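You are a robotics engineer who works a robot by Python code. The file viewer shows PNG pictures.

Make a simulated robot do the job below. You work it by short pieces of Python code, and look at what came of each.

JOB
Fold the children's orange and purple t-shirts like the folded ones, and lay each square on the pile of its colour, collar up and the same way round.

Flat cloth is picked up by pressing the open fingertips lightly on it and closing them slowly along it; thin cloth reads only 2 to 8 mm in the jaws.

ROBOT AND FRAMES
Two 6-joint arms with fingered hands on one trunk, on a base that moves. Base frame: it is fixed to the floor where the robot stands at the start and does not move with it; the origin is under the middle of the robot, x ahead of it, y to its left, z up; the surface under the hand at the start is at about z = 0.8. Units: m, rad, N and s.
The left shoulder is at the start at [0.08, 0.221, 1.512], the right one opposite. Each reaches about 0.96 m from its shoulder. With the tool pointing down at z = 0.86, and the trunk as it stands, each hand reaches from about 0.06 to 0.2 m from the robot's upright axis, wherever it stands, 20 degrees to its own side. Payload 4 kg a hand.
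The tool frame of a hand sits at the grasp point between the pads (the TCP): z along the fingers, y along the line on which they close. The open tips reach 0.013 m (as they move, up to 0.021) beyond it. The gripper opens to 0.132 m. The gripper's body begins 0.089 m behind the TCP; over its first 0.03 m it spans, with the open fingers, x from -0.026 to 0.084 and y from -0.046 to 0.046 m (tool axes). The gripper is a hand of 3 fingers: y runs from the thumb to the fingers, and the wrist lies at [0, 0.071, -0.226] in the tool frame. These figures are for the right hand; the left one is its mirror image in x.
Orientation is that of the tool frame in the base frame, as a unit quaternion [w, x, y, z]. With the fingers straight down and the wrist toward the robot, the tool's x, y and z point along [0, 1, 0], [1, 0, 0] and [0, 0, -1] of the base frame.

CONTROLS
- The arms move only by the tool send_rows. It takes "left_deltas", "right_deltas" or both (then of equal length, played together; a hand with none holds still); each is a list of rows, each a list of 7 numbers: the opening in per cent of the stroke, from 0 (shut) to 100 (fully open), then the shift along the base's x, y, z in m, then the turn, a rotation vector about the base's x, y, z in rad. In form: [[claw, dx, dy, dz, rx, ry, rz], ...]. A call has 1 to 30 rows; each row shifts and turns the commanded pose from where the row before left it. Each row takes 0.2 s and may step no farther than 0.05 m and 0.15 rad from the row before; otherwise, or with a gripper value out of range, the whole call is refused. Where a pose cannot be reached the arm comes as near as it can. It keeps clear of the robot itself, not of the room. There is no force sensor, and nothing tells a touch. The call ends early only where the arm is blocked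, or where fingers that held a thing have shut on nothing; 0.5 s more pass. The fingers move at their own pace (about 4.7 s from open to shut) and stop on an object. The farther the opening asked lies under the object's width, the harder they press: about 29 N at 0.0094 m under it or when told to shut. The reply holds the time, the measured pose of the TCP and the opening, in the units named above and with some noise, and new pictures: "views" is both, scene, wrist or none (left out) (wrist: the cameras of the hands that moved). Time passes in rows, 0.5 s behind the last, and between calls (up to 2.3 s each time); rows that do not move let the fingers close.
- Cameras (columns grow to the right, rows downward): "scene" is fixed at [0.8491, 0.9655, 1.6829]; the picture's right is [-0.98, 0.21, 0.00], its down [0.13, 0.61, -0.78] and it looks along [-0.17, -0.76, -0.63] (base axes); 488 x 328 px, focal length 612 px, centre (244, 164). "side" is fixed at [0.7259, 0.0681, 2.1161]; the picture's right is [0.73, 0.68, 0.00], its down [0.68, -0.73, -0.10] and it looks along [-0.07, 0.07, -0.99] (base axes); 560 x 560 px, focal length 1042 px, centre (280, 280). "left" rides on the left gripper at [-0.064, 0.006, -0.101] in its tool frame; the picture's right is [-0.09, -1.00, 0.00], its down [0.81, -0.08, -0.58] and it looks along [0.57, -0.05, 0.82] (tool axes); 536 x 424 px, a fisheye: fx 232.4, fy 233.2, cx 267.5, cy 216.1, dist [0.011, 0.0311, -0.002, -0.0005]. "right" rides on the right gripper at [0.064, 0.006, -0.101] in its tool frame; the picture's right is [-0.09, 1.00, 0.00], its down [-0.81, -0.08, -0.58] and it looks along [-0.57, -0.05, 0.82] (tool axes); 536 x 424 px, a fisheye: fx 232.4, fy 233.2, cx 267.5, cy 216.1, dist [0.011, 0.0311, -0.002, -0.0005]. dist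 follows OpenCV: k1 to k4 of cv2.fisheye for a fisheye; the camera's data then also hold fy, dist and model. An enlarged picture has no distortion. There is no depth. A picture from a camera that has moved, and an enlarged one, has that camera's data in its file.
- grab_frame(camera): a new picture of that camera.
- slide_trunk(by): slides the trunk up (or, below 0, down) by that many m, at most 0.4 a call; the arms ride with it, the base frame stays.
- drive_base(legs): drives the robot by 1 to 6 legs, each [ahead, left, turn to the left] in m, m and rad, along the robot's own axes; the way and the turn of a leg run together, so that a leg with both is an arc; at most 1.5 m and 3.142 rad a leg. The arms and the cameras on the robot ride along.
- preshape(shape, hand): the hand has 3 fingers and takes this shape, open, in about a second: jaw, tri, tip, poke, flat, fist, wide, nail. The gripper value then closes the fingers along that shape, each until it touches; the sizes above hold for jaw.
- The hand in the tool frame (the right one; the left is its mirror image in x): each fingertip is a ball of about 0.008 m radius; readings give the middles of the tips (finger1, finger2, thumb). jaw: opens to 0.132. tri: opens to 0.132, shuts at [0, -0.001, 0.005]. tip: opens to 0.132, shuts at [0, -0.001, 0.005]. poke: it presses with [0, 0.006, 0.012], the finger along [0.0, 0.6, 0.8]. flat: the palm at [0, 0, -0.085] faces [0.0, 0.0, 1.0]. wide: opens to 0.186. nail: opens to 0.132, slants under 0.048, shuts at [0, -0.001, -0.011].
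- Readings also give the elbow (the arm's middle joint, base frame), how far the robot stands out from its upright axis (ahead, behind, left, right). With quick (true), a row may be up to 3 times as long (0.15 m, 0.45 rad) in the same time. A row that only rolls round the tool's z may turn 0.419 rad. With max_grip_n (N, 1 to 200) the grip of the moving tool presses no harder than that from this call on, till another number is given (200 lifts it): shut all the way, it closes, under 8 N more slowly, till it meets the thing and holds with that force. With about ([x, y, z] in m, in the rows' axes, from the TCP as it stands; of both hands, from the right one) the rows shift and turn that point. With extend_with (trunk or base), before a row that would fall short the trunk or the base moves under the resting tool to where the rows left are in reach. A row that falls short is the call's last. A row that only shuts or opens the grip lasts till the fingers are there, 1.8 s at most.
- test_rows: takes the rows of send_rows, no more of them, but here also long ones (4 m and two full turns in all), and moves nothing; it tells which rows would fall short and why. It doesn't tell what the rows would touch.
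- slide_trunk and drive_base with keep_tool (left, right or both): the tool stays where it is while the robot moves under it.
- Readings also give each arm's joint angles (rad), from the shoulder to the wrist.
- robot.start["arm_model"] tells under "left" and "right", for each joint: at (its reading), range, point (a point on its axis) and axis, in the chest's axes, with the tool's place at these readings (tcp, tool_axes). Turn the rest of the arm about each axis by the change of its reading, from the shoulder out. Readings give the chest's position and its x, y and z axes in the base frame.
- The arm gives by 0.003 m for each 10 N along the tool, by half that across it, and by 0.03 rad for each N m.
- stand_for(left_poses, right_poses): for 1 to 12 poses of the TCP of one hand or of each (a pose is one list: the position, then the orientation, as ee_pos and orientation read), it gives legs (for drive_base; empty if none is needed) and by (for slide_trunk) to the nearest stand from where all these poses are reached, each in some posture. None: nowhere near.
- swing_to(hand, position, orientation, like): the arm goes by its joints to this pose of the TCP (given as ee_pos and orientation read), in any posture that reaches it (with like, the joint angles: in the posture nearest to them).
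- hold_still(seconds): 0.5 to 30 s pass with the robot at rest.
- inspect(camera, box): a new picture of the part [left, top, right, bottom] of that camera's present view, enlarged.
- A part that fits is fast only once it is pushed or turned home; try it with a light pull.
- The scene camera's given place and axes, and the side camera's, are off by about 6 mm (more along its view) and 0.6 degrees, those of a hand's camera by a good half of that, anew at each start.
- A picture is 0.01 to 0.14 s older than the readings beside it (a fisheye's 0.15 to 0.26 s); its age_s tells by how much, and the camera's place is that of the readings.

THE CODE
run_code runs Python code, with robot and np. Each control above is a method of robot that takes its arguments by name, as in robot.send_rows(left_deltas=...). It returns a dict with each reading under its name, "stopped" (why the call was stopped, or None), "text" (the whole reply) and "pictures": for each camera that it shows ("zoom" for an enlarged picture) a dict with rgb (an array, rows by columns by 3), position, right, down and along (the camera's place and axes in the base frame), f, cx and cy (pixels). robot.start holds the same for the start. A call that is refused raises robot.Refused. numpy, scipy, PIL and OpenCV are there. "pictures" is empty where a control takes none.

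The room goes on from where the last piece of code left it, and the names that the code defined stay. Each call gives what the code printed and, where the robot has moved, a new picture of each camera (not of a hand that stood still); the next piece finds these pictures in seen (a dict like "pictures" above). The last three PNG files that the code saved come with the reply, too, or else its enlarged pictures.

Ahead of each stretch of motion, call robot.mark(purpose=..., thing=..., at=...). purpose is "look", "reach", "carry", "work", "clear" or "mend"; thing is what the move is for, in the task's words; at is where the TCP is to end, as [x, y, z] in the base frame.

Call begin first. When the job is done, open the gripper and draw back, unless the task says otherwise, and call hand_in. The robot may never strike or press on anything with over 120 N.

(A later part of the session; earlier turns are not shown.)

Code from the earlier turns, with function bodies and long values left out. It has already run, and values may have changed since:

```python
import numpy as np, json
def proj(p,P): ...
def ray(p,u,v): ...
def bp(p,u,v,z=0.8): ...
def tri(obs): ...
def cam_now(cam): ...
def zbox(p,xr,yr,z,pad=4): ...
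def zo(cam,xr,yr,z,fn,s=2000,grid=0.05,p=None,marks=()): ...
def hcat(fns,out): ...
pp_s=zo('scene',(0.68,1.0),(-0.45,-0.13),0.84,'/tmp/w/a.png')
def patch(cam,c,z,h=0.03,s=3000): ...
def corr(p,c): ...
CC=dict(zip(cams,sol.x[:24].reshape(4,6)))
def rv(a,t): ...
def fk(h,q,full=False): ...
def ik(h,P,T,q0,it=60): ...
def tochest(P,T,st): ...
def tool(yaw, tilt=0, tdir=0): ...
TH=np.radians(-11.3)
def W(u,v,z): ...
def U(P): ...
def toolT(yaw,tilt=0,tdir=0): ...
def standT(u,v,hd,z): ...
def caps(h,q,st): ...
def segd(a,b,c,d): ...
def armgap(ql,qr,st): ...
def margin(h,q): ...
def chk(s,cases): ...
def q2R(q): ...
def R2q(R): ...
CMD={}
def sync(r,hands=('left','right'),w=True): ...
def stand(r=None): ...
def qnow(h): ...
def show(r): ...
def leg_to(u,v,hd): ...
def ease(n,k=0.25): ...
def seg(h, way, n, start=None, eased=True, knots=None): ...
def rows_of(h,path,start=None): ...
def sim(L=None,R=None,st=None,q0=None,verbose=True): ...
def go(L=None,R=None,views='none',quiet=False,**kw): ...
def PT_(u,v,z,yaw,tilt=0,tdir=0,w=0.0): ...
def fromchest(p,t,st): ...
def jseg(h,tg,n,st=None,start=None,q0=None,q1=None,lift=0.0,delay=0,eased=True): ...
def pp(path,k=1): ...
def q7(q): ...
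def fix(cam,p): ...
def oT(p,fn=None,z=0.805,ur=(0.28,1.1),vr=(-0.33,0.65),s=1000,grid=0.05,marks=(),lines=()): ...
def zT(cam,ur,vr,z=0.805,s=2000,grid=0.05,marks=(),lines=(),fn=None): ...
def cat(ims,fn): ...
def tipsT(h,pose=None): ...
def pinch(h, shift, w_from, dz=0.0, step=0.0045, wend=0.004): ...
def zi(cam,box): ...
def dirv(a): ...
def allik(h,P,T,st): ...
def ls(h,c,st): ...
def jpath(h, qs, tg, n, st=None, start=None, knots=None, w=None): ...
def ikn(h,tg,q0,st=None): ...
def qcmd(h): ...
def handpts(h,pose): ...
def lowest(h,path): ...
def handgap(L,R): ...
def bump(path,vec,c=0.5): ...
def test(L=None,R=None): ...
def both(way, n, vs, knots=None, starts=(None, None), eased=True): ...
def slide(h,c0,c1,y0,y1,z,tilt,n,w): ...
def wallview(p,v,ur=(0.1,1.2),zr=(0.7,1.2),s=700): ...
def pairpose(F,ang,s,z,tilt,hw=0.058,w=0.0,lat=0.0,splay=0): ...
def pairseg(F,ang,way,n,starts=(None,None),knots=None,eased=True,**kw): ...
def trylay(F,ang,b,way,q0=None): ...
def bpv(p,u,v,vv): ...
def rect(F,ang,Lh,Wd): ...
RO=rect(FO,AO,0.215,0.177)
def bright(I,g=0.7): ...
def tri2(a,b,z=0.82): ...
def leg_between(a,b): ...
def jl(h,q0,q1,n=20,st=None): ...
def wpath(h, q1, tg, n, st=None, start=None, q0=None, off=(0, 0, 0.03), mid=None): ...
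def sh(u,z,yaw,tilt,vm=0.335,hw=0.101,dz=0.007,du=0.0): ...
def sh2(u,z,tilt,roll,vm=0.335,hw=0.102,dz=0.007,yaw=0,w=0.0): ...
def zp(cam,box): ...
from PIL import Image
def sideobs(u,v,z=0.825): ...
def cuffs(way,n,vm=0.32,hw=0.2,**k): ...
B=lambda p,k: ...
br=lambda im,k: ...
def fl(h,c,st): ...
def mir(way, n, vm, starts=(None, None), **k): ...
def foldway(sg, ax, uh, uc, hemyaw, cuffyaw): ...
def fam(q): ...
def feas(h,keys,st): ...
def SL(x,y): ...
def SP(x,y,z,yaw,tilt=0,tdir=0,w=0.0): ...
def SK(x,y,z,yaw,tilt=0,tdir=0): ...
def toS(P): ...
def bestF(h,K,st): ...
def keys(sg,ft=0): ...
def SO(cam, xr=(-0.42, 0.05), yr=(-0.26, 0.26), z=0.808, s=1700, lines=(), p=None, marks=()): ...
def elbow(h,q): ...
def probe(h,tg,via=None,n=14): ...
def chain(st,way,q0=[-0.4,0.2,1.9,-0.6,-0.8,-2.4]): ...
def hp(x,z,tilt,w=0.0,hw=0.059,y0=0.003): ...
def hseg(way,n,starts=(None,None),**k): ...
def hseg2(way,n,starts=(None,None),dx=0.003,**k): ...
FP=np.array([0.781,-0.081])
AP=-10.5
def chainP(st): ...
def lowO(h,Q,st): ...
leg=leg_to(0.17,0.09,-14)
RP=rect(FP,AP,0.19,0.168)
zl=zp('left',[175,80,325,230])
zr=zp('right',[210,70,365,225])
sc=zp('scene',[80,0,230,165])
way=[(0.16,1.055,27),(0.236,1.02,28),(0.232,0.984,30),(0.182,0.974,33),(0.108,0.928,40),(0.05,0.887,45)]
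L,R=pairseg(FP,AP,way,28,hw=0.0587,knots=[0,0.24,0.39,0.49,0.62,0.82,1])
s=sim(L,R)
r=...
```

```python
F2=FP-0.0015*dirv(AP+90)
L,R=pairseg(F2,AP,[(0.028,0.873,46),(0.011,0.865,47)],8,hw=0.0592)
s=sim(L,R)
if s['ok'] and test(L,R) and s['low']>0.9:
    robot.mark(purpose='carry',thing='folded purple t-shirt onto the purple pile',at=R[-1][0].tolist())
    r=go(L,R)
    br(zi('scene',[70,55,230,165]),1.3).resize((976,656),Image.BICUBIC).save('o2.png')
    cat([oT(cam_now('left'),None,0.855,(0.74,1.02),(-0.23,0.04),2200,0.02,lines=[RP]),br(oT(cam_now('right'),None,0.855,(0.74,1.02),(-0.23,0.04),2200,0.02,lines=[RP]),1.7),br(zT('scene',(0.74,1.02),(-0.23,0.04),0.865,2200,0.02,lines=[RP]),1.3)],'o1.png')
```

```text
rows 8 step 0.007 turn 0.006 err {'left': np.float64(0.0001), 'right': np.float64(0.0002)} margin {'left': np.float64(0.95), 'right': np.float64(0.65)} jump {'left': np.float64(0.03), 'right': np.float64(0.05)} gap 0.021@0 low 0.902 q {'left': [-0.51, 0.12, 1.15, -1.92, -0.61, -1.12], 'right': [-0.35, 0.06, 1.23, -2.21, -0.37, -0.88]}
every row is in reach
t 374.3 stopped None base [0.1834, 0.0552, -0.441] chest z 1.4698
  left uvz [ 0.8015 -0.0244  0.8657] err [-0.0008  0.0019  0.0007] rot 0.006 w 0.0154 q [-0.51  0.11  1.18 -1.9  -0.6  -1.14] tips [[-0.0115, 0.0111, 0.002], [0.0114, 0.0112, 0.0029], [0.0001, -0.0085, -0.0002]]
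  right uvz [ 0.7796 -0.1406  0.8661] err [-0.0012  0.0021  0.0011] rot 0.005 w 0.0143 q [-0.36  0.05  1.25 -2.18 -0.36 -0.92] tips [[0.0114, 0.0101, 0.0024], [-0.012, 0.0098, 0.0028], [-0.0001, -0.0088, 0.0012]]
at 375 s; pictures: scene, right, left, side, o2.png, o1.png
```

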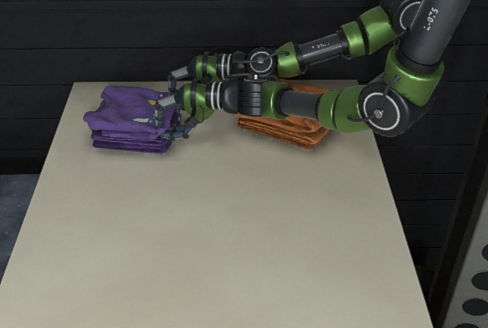

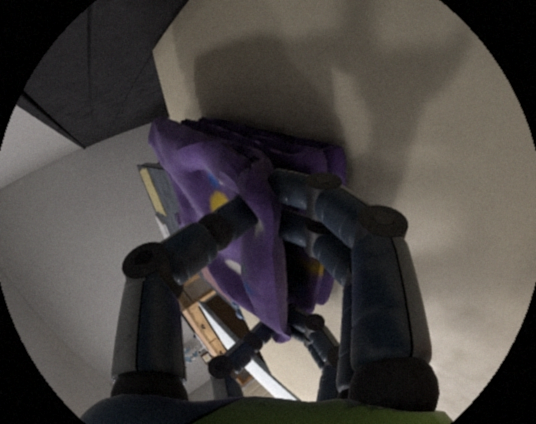

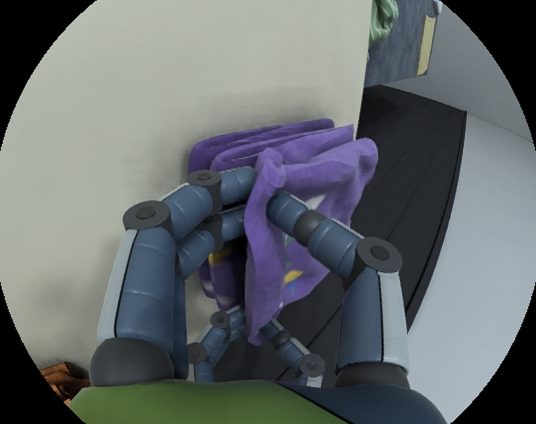

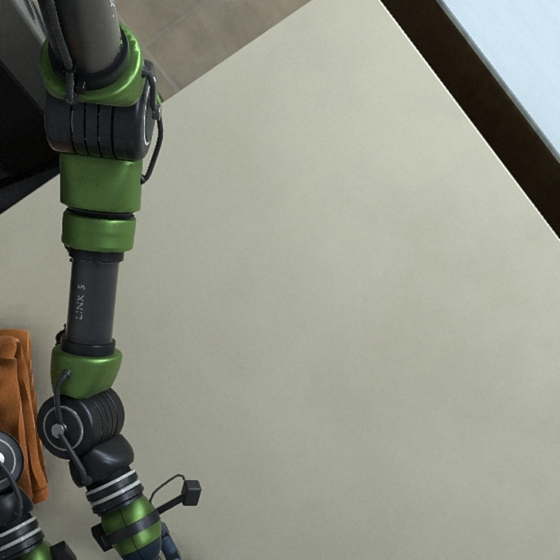

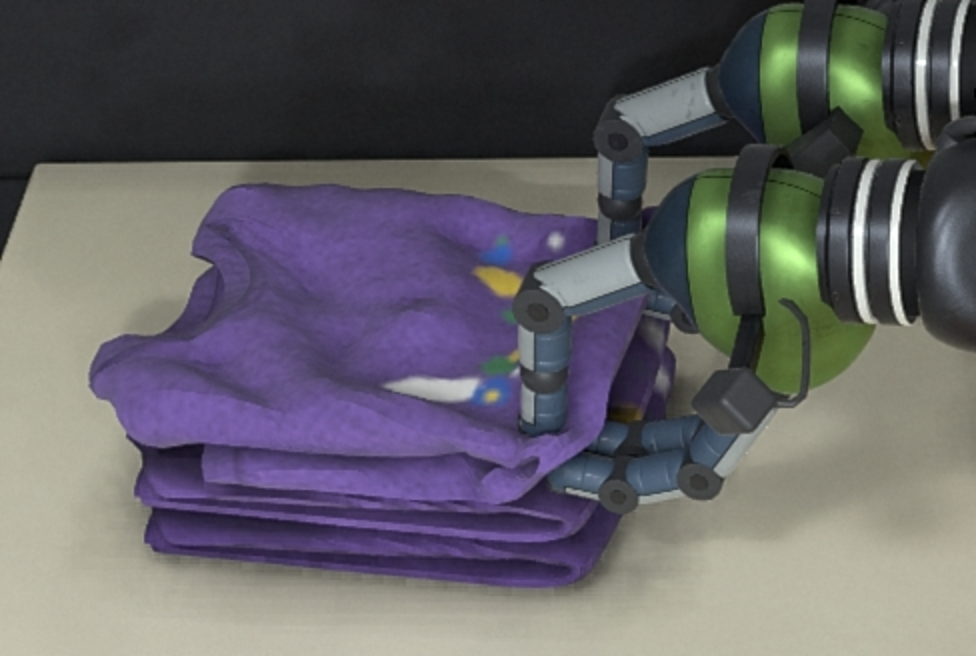

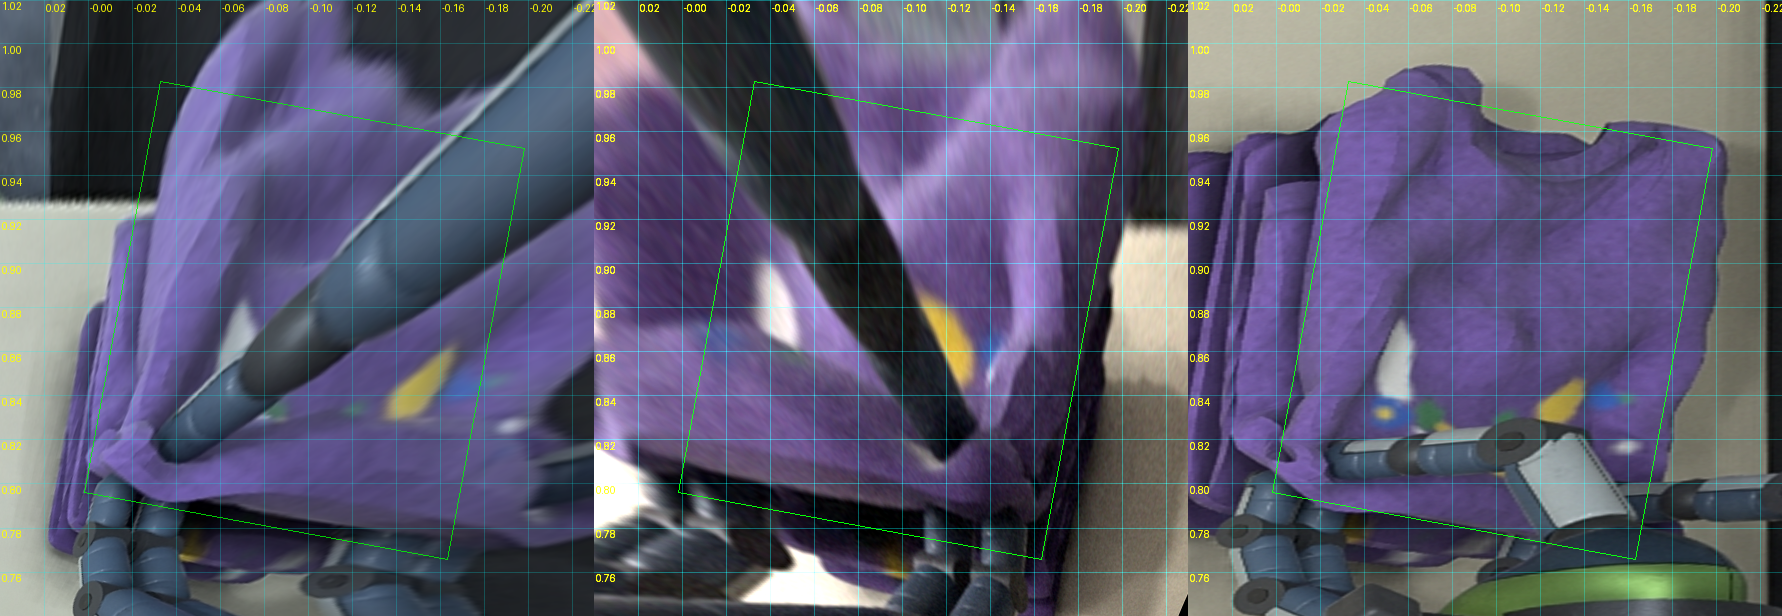

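```python
wo=0.036
L=[(*CMD['left'][:2],wo)]; R=[(*CMD['right'][:2],wo)]
a,b=pairseg(F2,AP,[(0.006,0.874,46)],4,hw=0.0592,w=wo,eased=False); L+=a; R+=b
a,b=pairseg(F2,AP,[(-0.018,0.874,45),(-0.045,0.880,43),(-0.062,0.94,34),(-0.075,1.02,28)],15,hw=0.0592,w=wo,starts=(L[-1],R[-1]),knots=[0,0.24,0.44,0.72,1]); L+=a; R+=b
s=sim(L,R); print(lowest('right',R))
if s['ok'] and test(L,R) and s['low']>0.9:
    robot.mark(purpose='clear',thing='folded purple t-shirt',at=R[-1][0].tolist())
    r=go(L,R)
    br(zi('scene',[70,55,230,165]),1.3).resize((976,656),Image.BICUBIC).save('o2.png')
    cat([zT('left',(0.74,1.02),(-0.23,0.04),0.86,2200,0.02,lines=[RP]),br(zT('right',(0.74,1.02),(-0.23,0.04),0.86,2200,0.02,lines=[RP]),1.7),br(zT('scene',(0.74,1.02),(-0.23,0.04),0.865,2200,0.02,lines=[RP]),1.3)],'o1.png')
```

```text
rows 20 step 0.022 turn 0.046 err {'left': np.float64(0.0002), 'right': np.float64(0.0002)} margin {'left': np.float64(0.58), 'right': np.float64(0.27)} jump {'left': np.float64(0.2), 'right': np.float64(0.34)} gap 0.022@12 low 0.902 q {'left': [-0.57, -0.01, 1.96, -0.71, -0.98, -2.42], 'right': [-0.39, -0.08, 2.03, -0.41, -0.83, -2.73]}
0.8345748119575891
every row is in reach
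t 380.7 stopped None base [0.1834, 0.0552, -0.441] chest z 1.4698
  left uvz [ 0.717  -0.0081  1.0198] err [-0.0008  0.0025 -0.0002] rot 0.003 w 0.0362 q [-0.56 -0.02  1.98 -0.71 -0.98 -2.42] tips [[-0.0126, 0.0263, 0.0055], [0.0121, 0.0263, 0.0057], [-0.0006, -0.0266, 0.0042]]
  right uvz [ 0.6947 -0.1247  1.0204] err [-0.0015  0.0023  0.0004] rot 0.003 w 0.0365 q [-0.39 -0.09  2.04 -0.42 -0.83 -2.72] tips [[0.0121, 0.027, 0.0065], [-0.0121, 0.0267, 0.0053], [0.0008, -0.0268, 0.0041]]
at 381 s; pictures: scene, right, left, side, o2.png, o1.png
```

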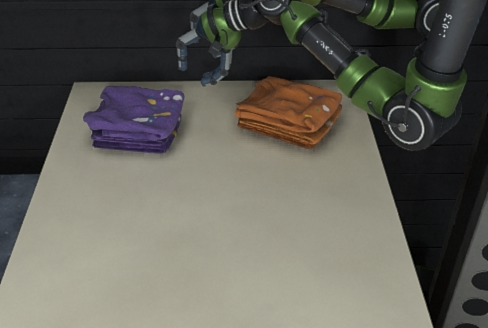

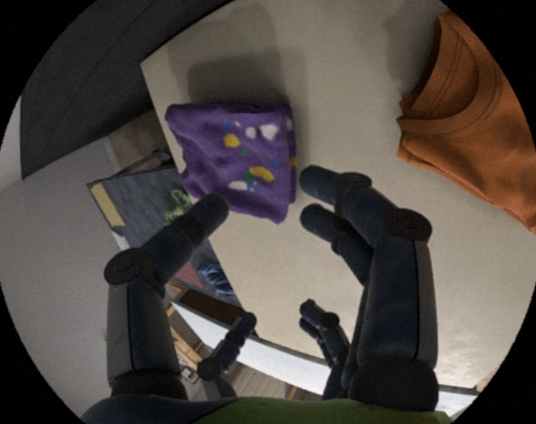

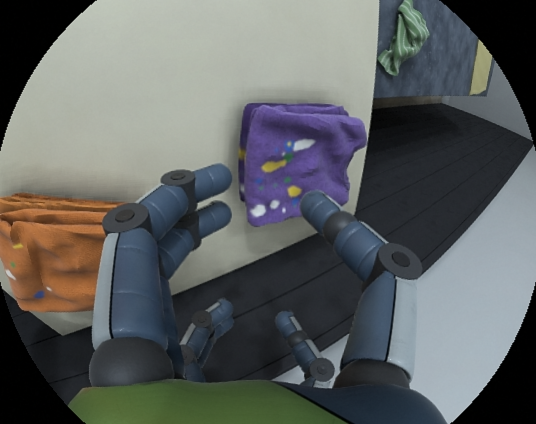

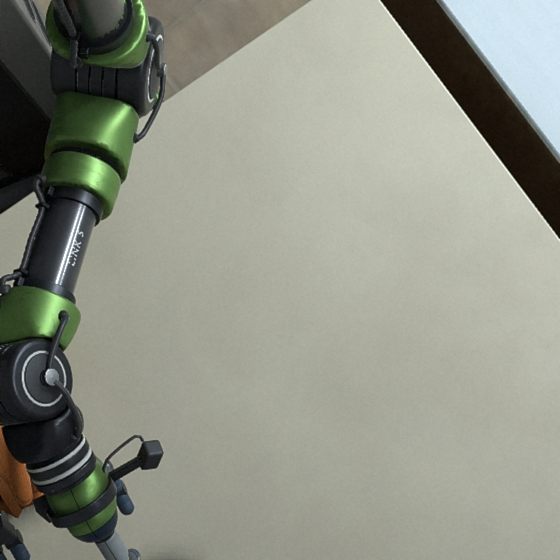

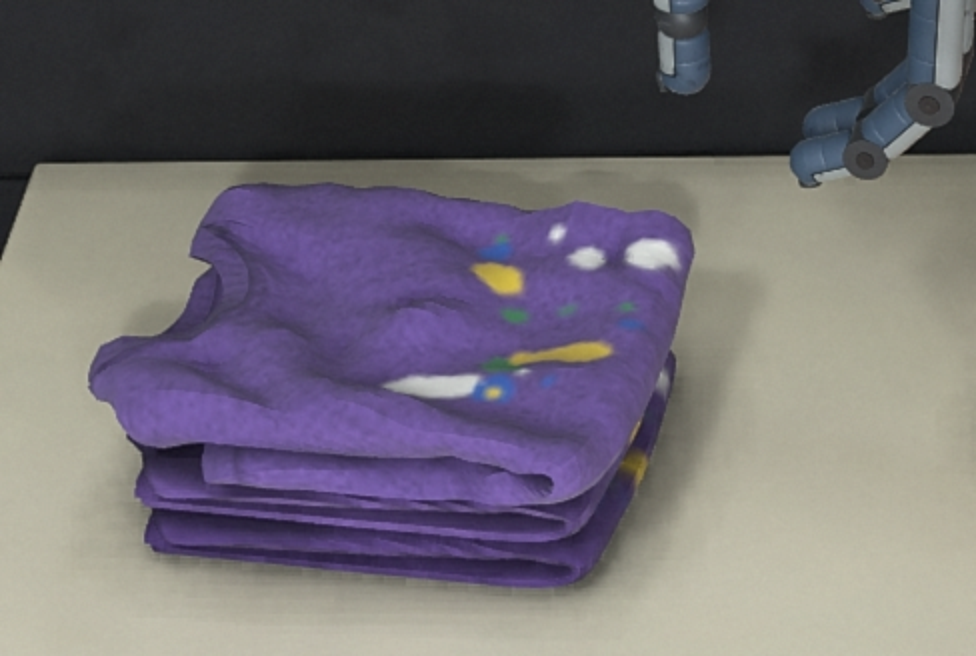

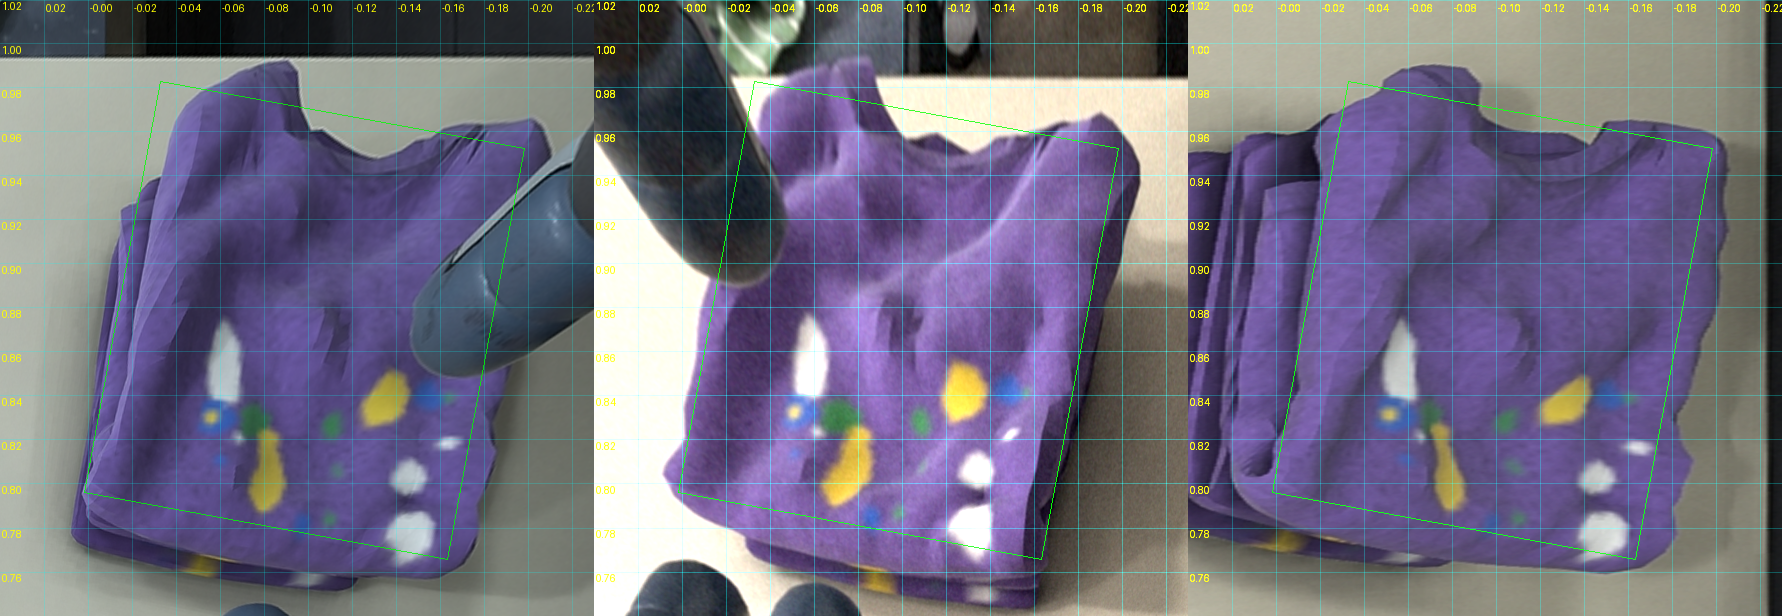

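```python
a=br(zi('scene',[70,50,360,170]),1.3); a.resize((1220,820),Image.BICUBIC).save('o1.png')
old=corr(pp_s,CC['scene']) if False else None
cat([br(zT('scene',(0.34,0.68),(-0.29,0.05),0.865,1700,0.05,lines=[RO]),1.2),br(zi('right',[385,0,536,240]),1.6),zi('left',[230,85,380,235])],'o2.png')
zl=zp('left',[230,85,380,235]); zr=zp('right',[150,85,310,245]); 
for nm,pt in [('white',(0.776,-0.146)),('yellow',(0.838,-0.135)),('blue',(0.830,-0.056))]:
    pass
X,e=tri([(zl,*proj(zl,W(0.776,-0.146,0.86)[None])[0]),(zr,*proj(zr,W(0.780,-0.131,0.86)[None])[0])]); print(U(X),e)
X,e=tri([(zl,*proj(zl,W(0.830,-0.056,0.86)[None])[0]),(zr,*proj(zr,W(0.832,-0.051,0.86)[None])[0])]); print(U(X),e)
print(min(lowest(h,[CMD[h]]) for h in CMD))
```

```text
[ 0.7706 -0.1338  0.8746] [0.0004865875386113146, 0.00048658753861134695]
[ 0.8273 -0.0537  0.8651] [0.0004189246523974382, 0.00041892465239753545]
0.995379001403272
at 381 s; pictures: o1.png, o2.png
```

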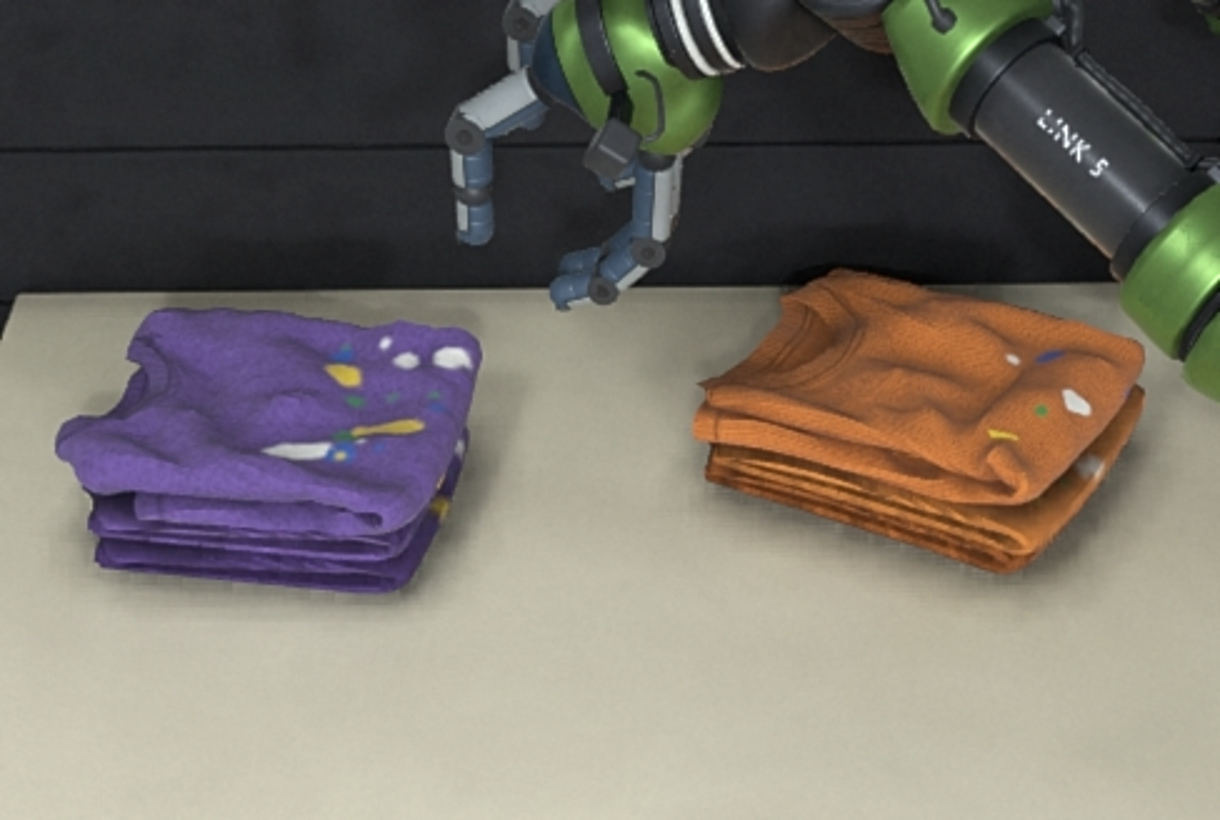

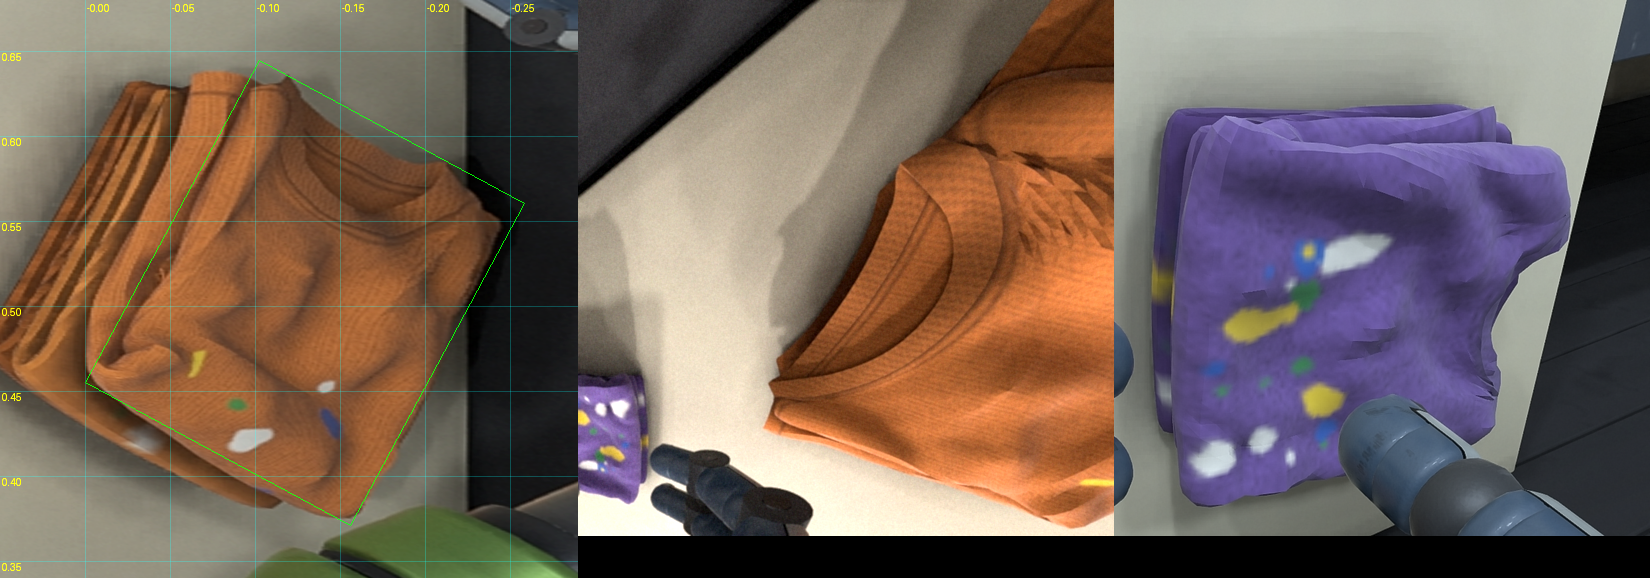

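Request:
hand_in()

```text
Handed in.
```

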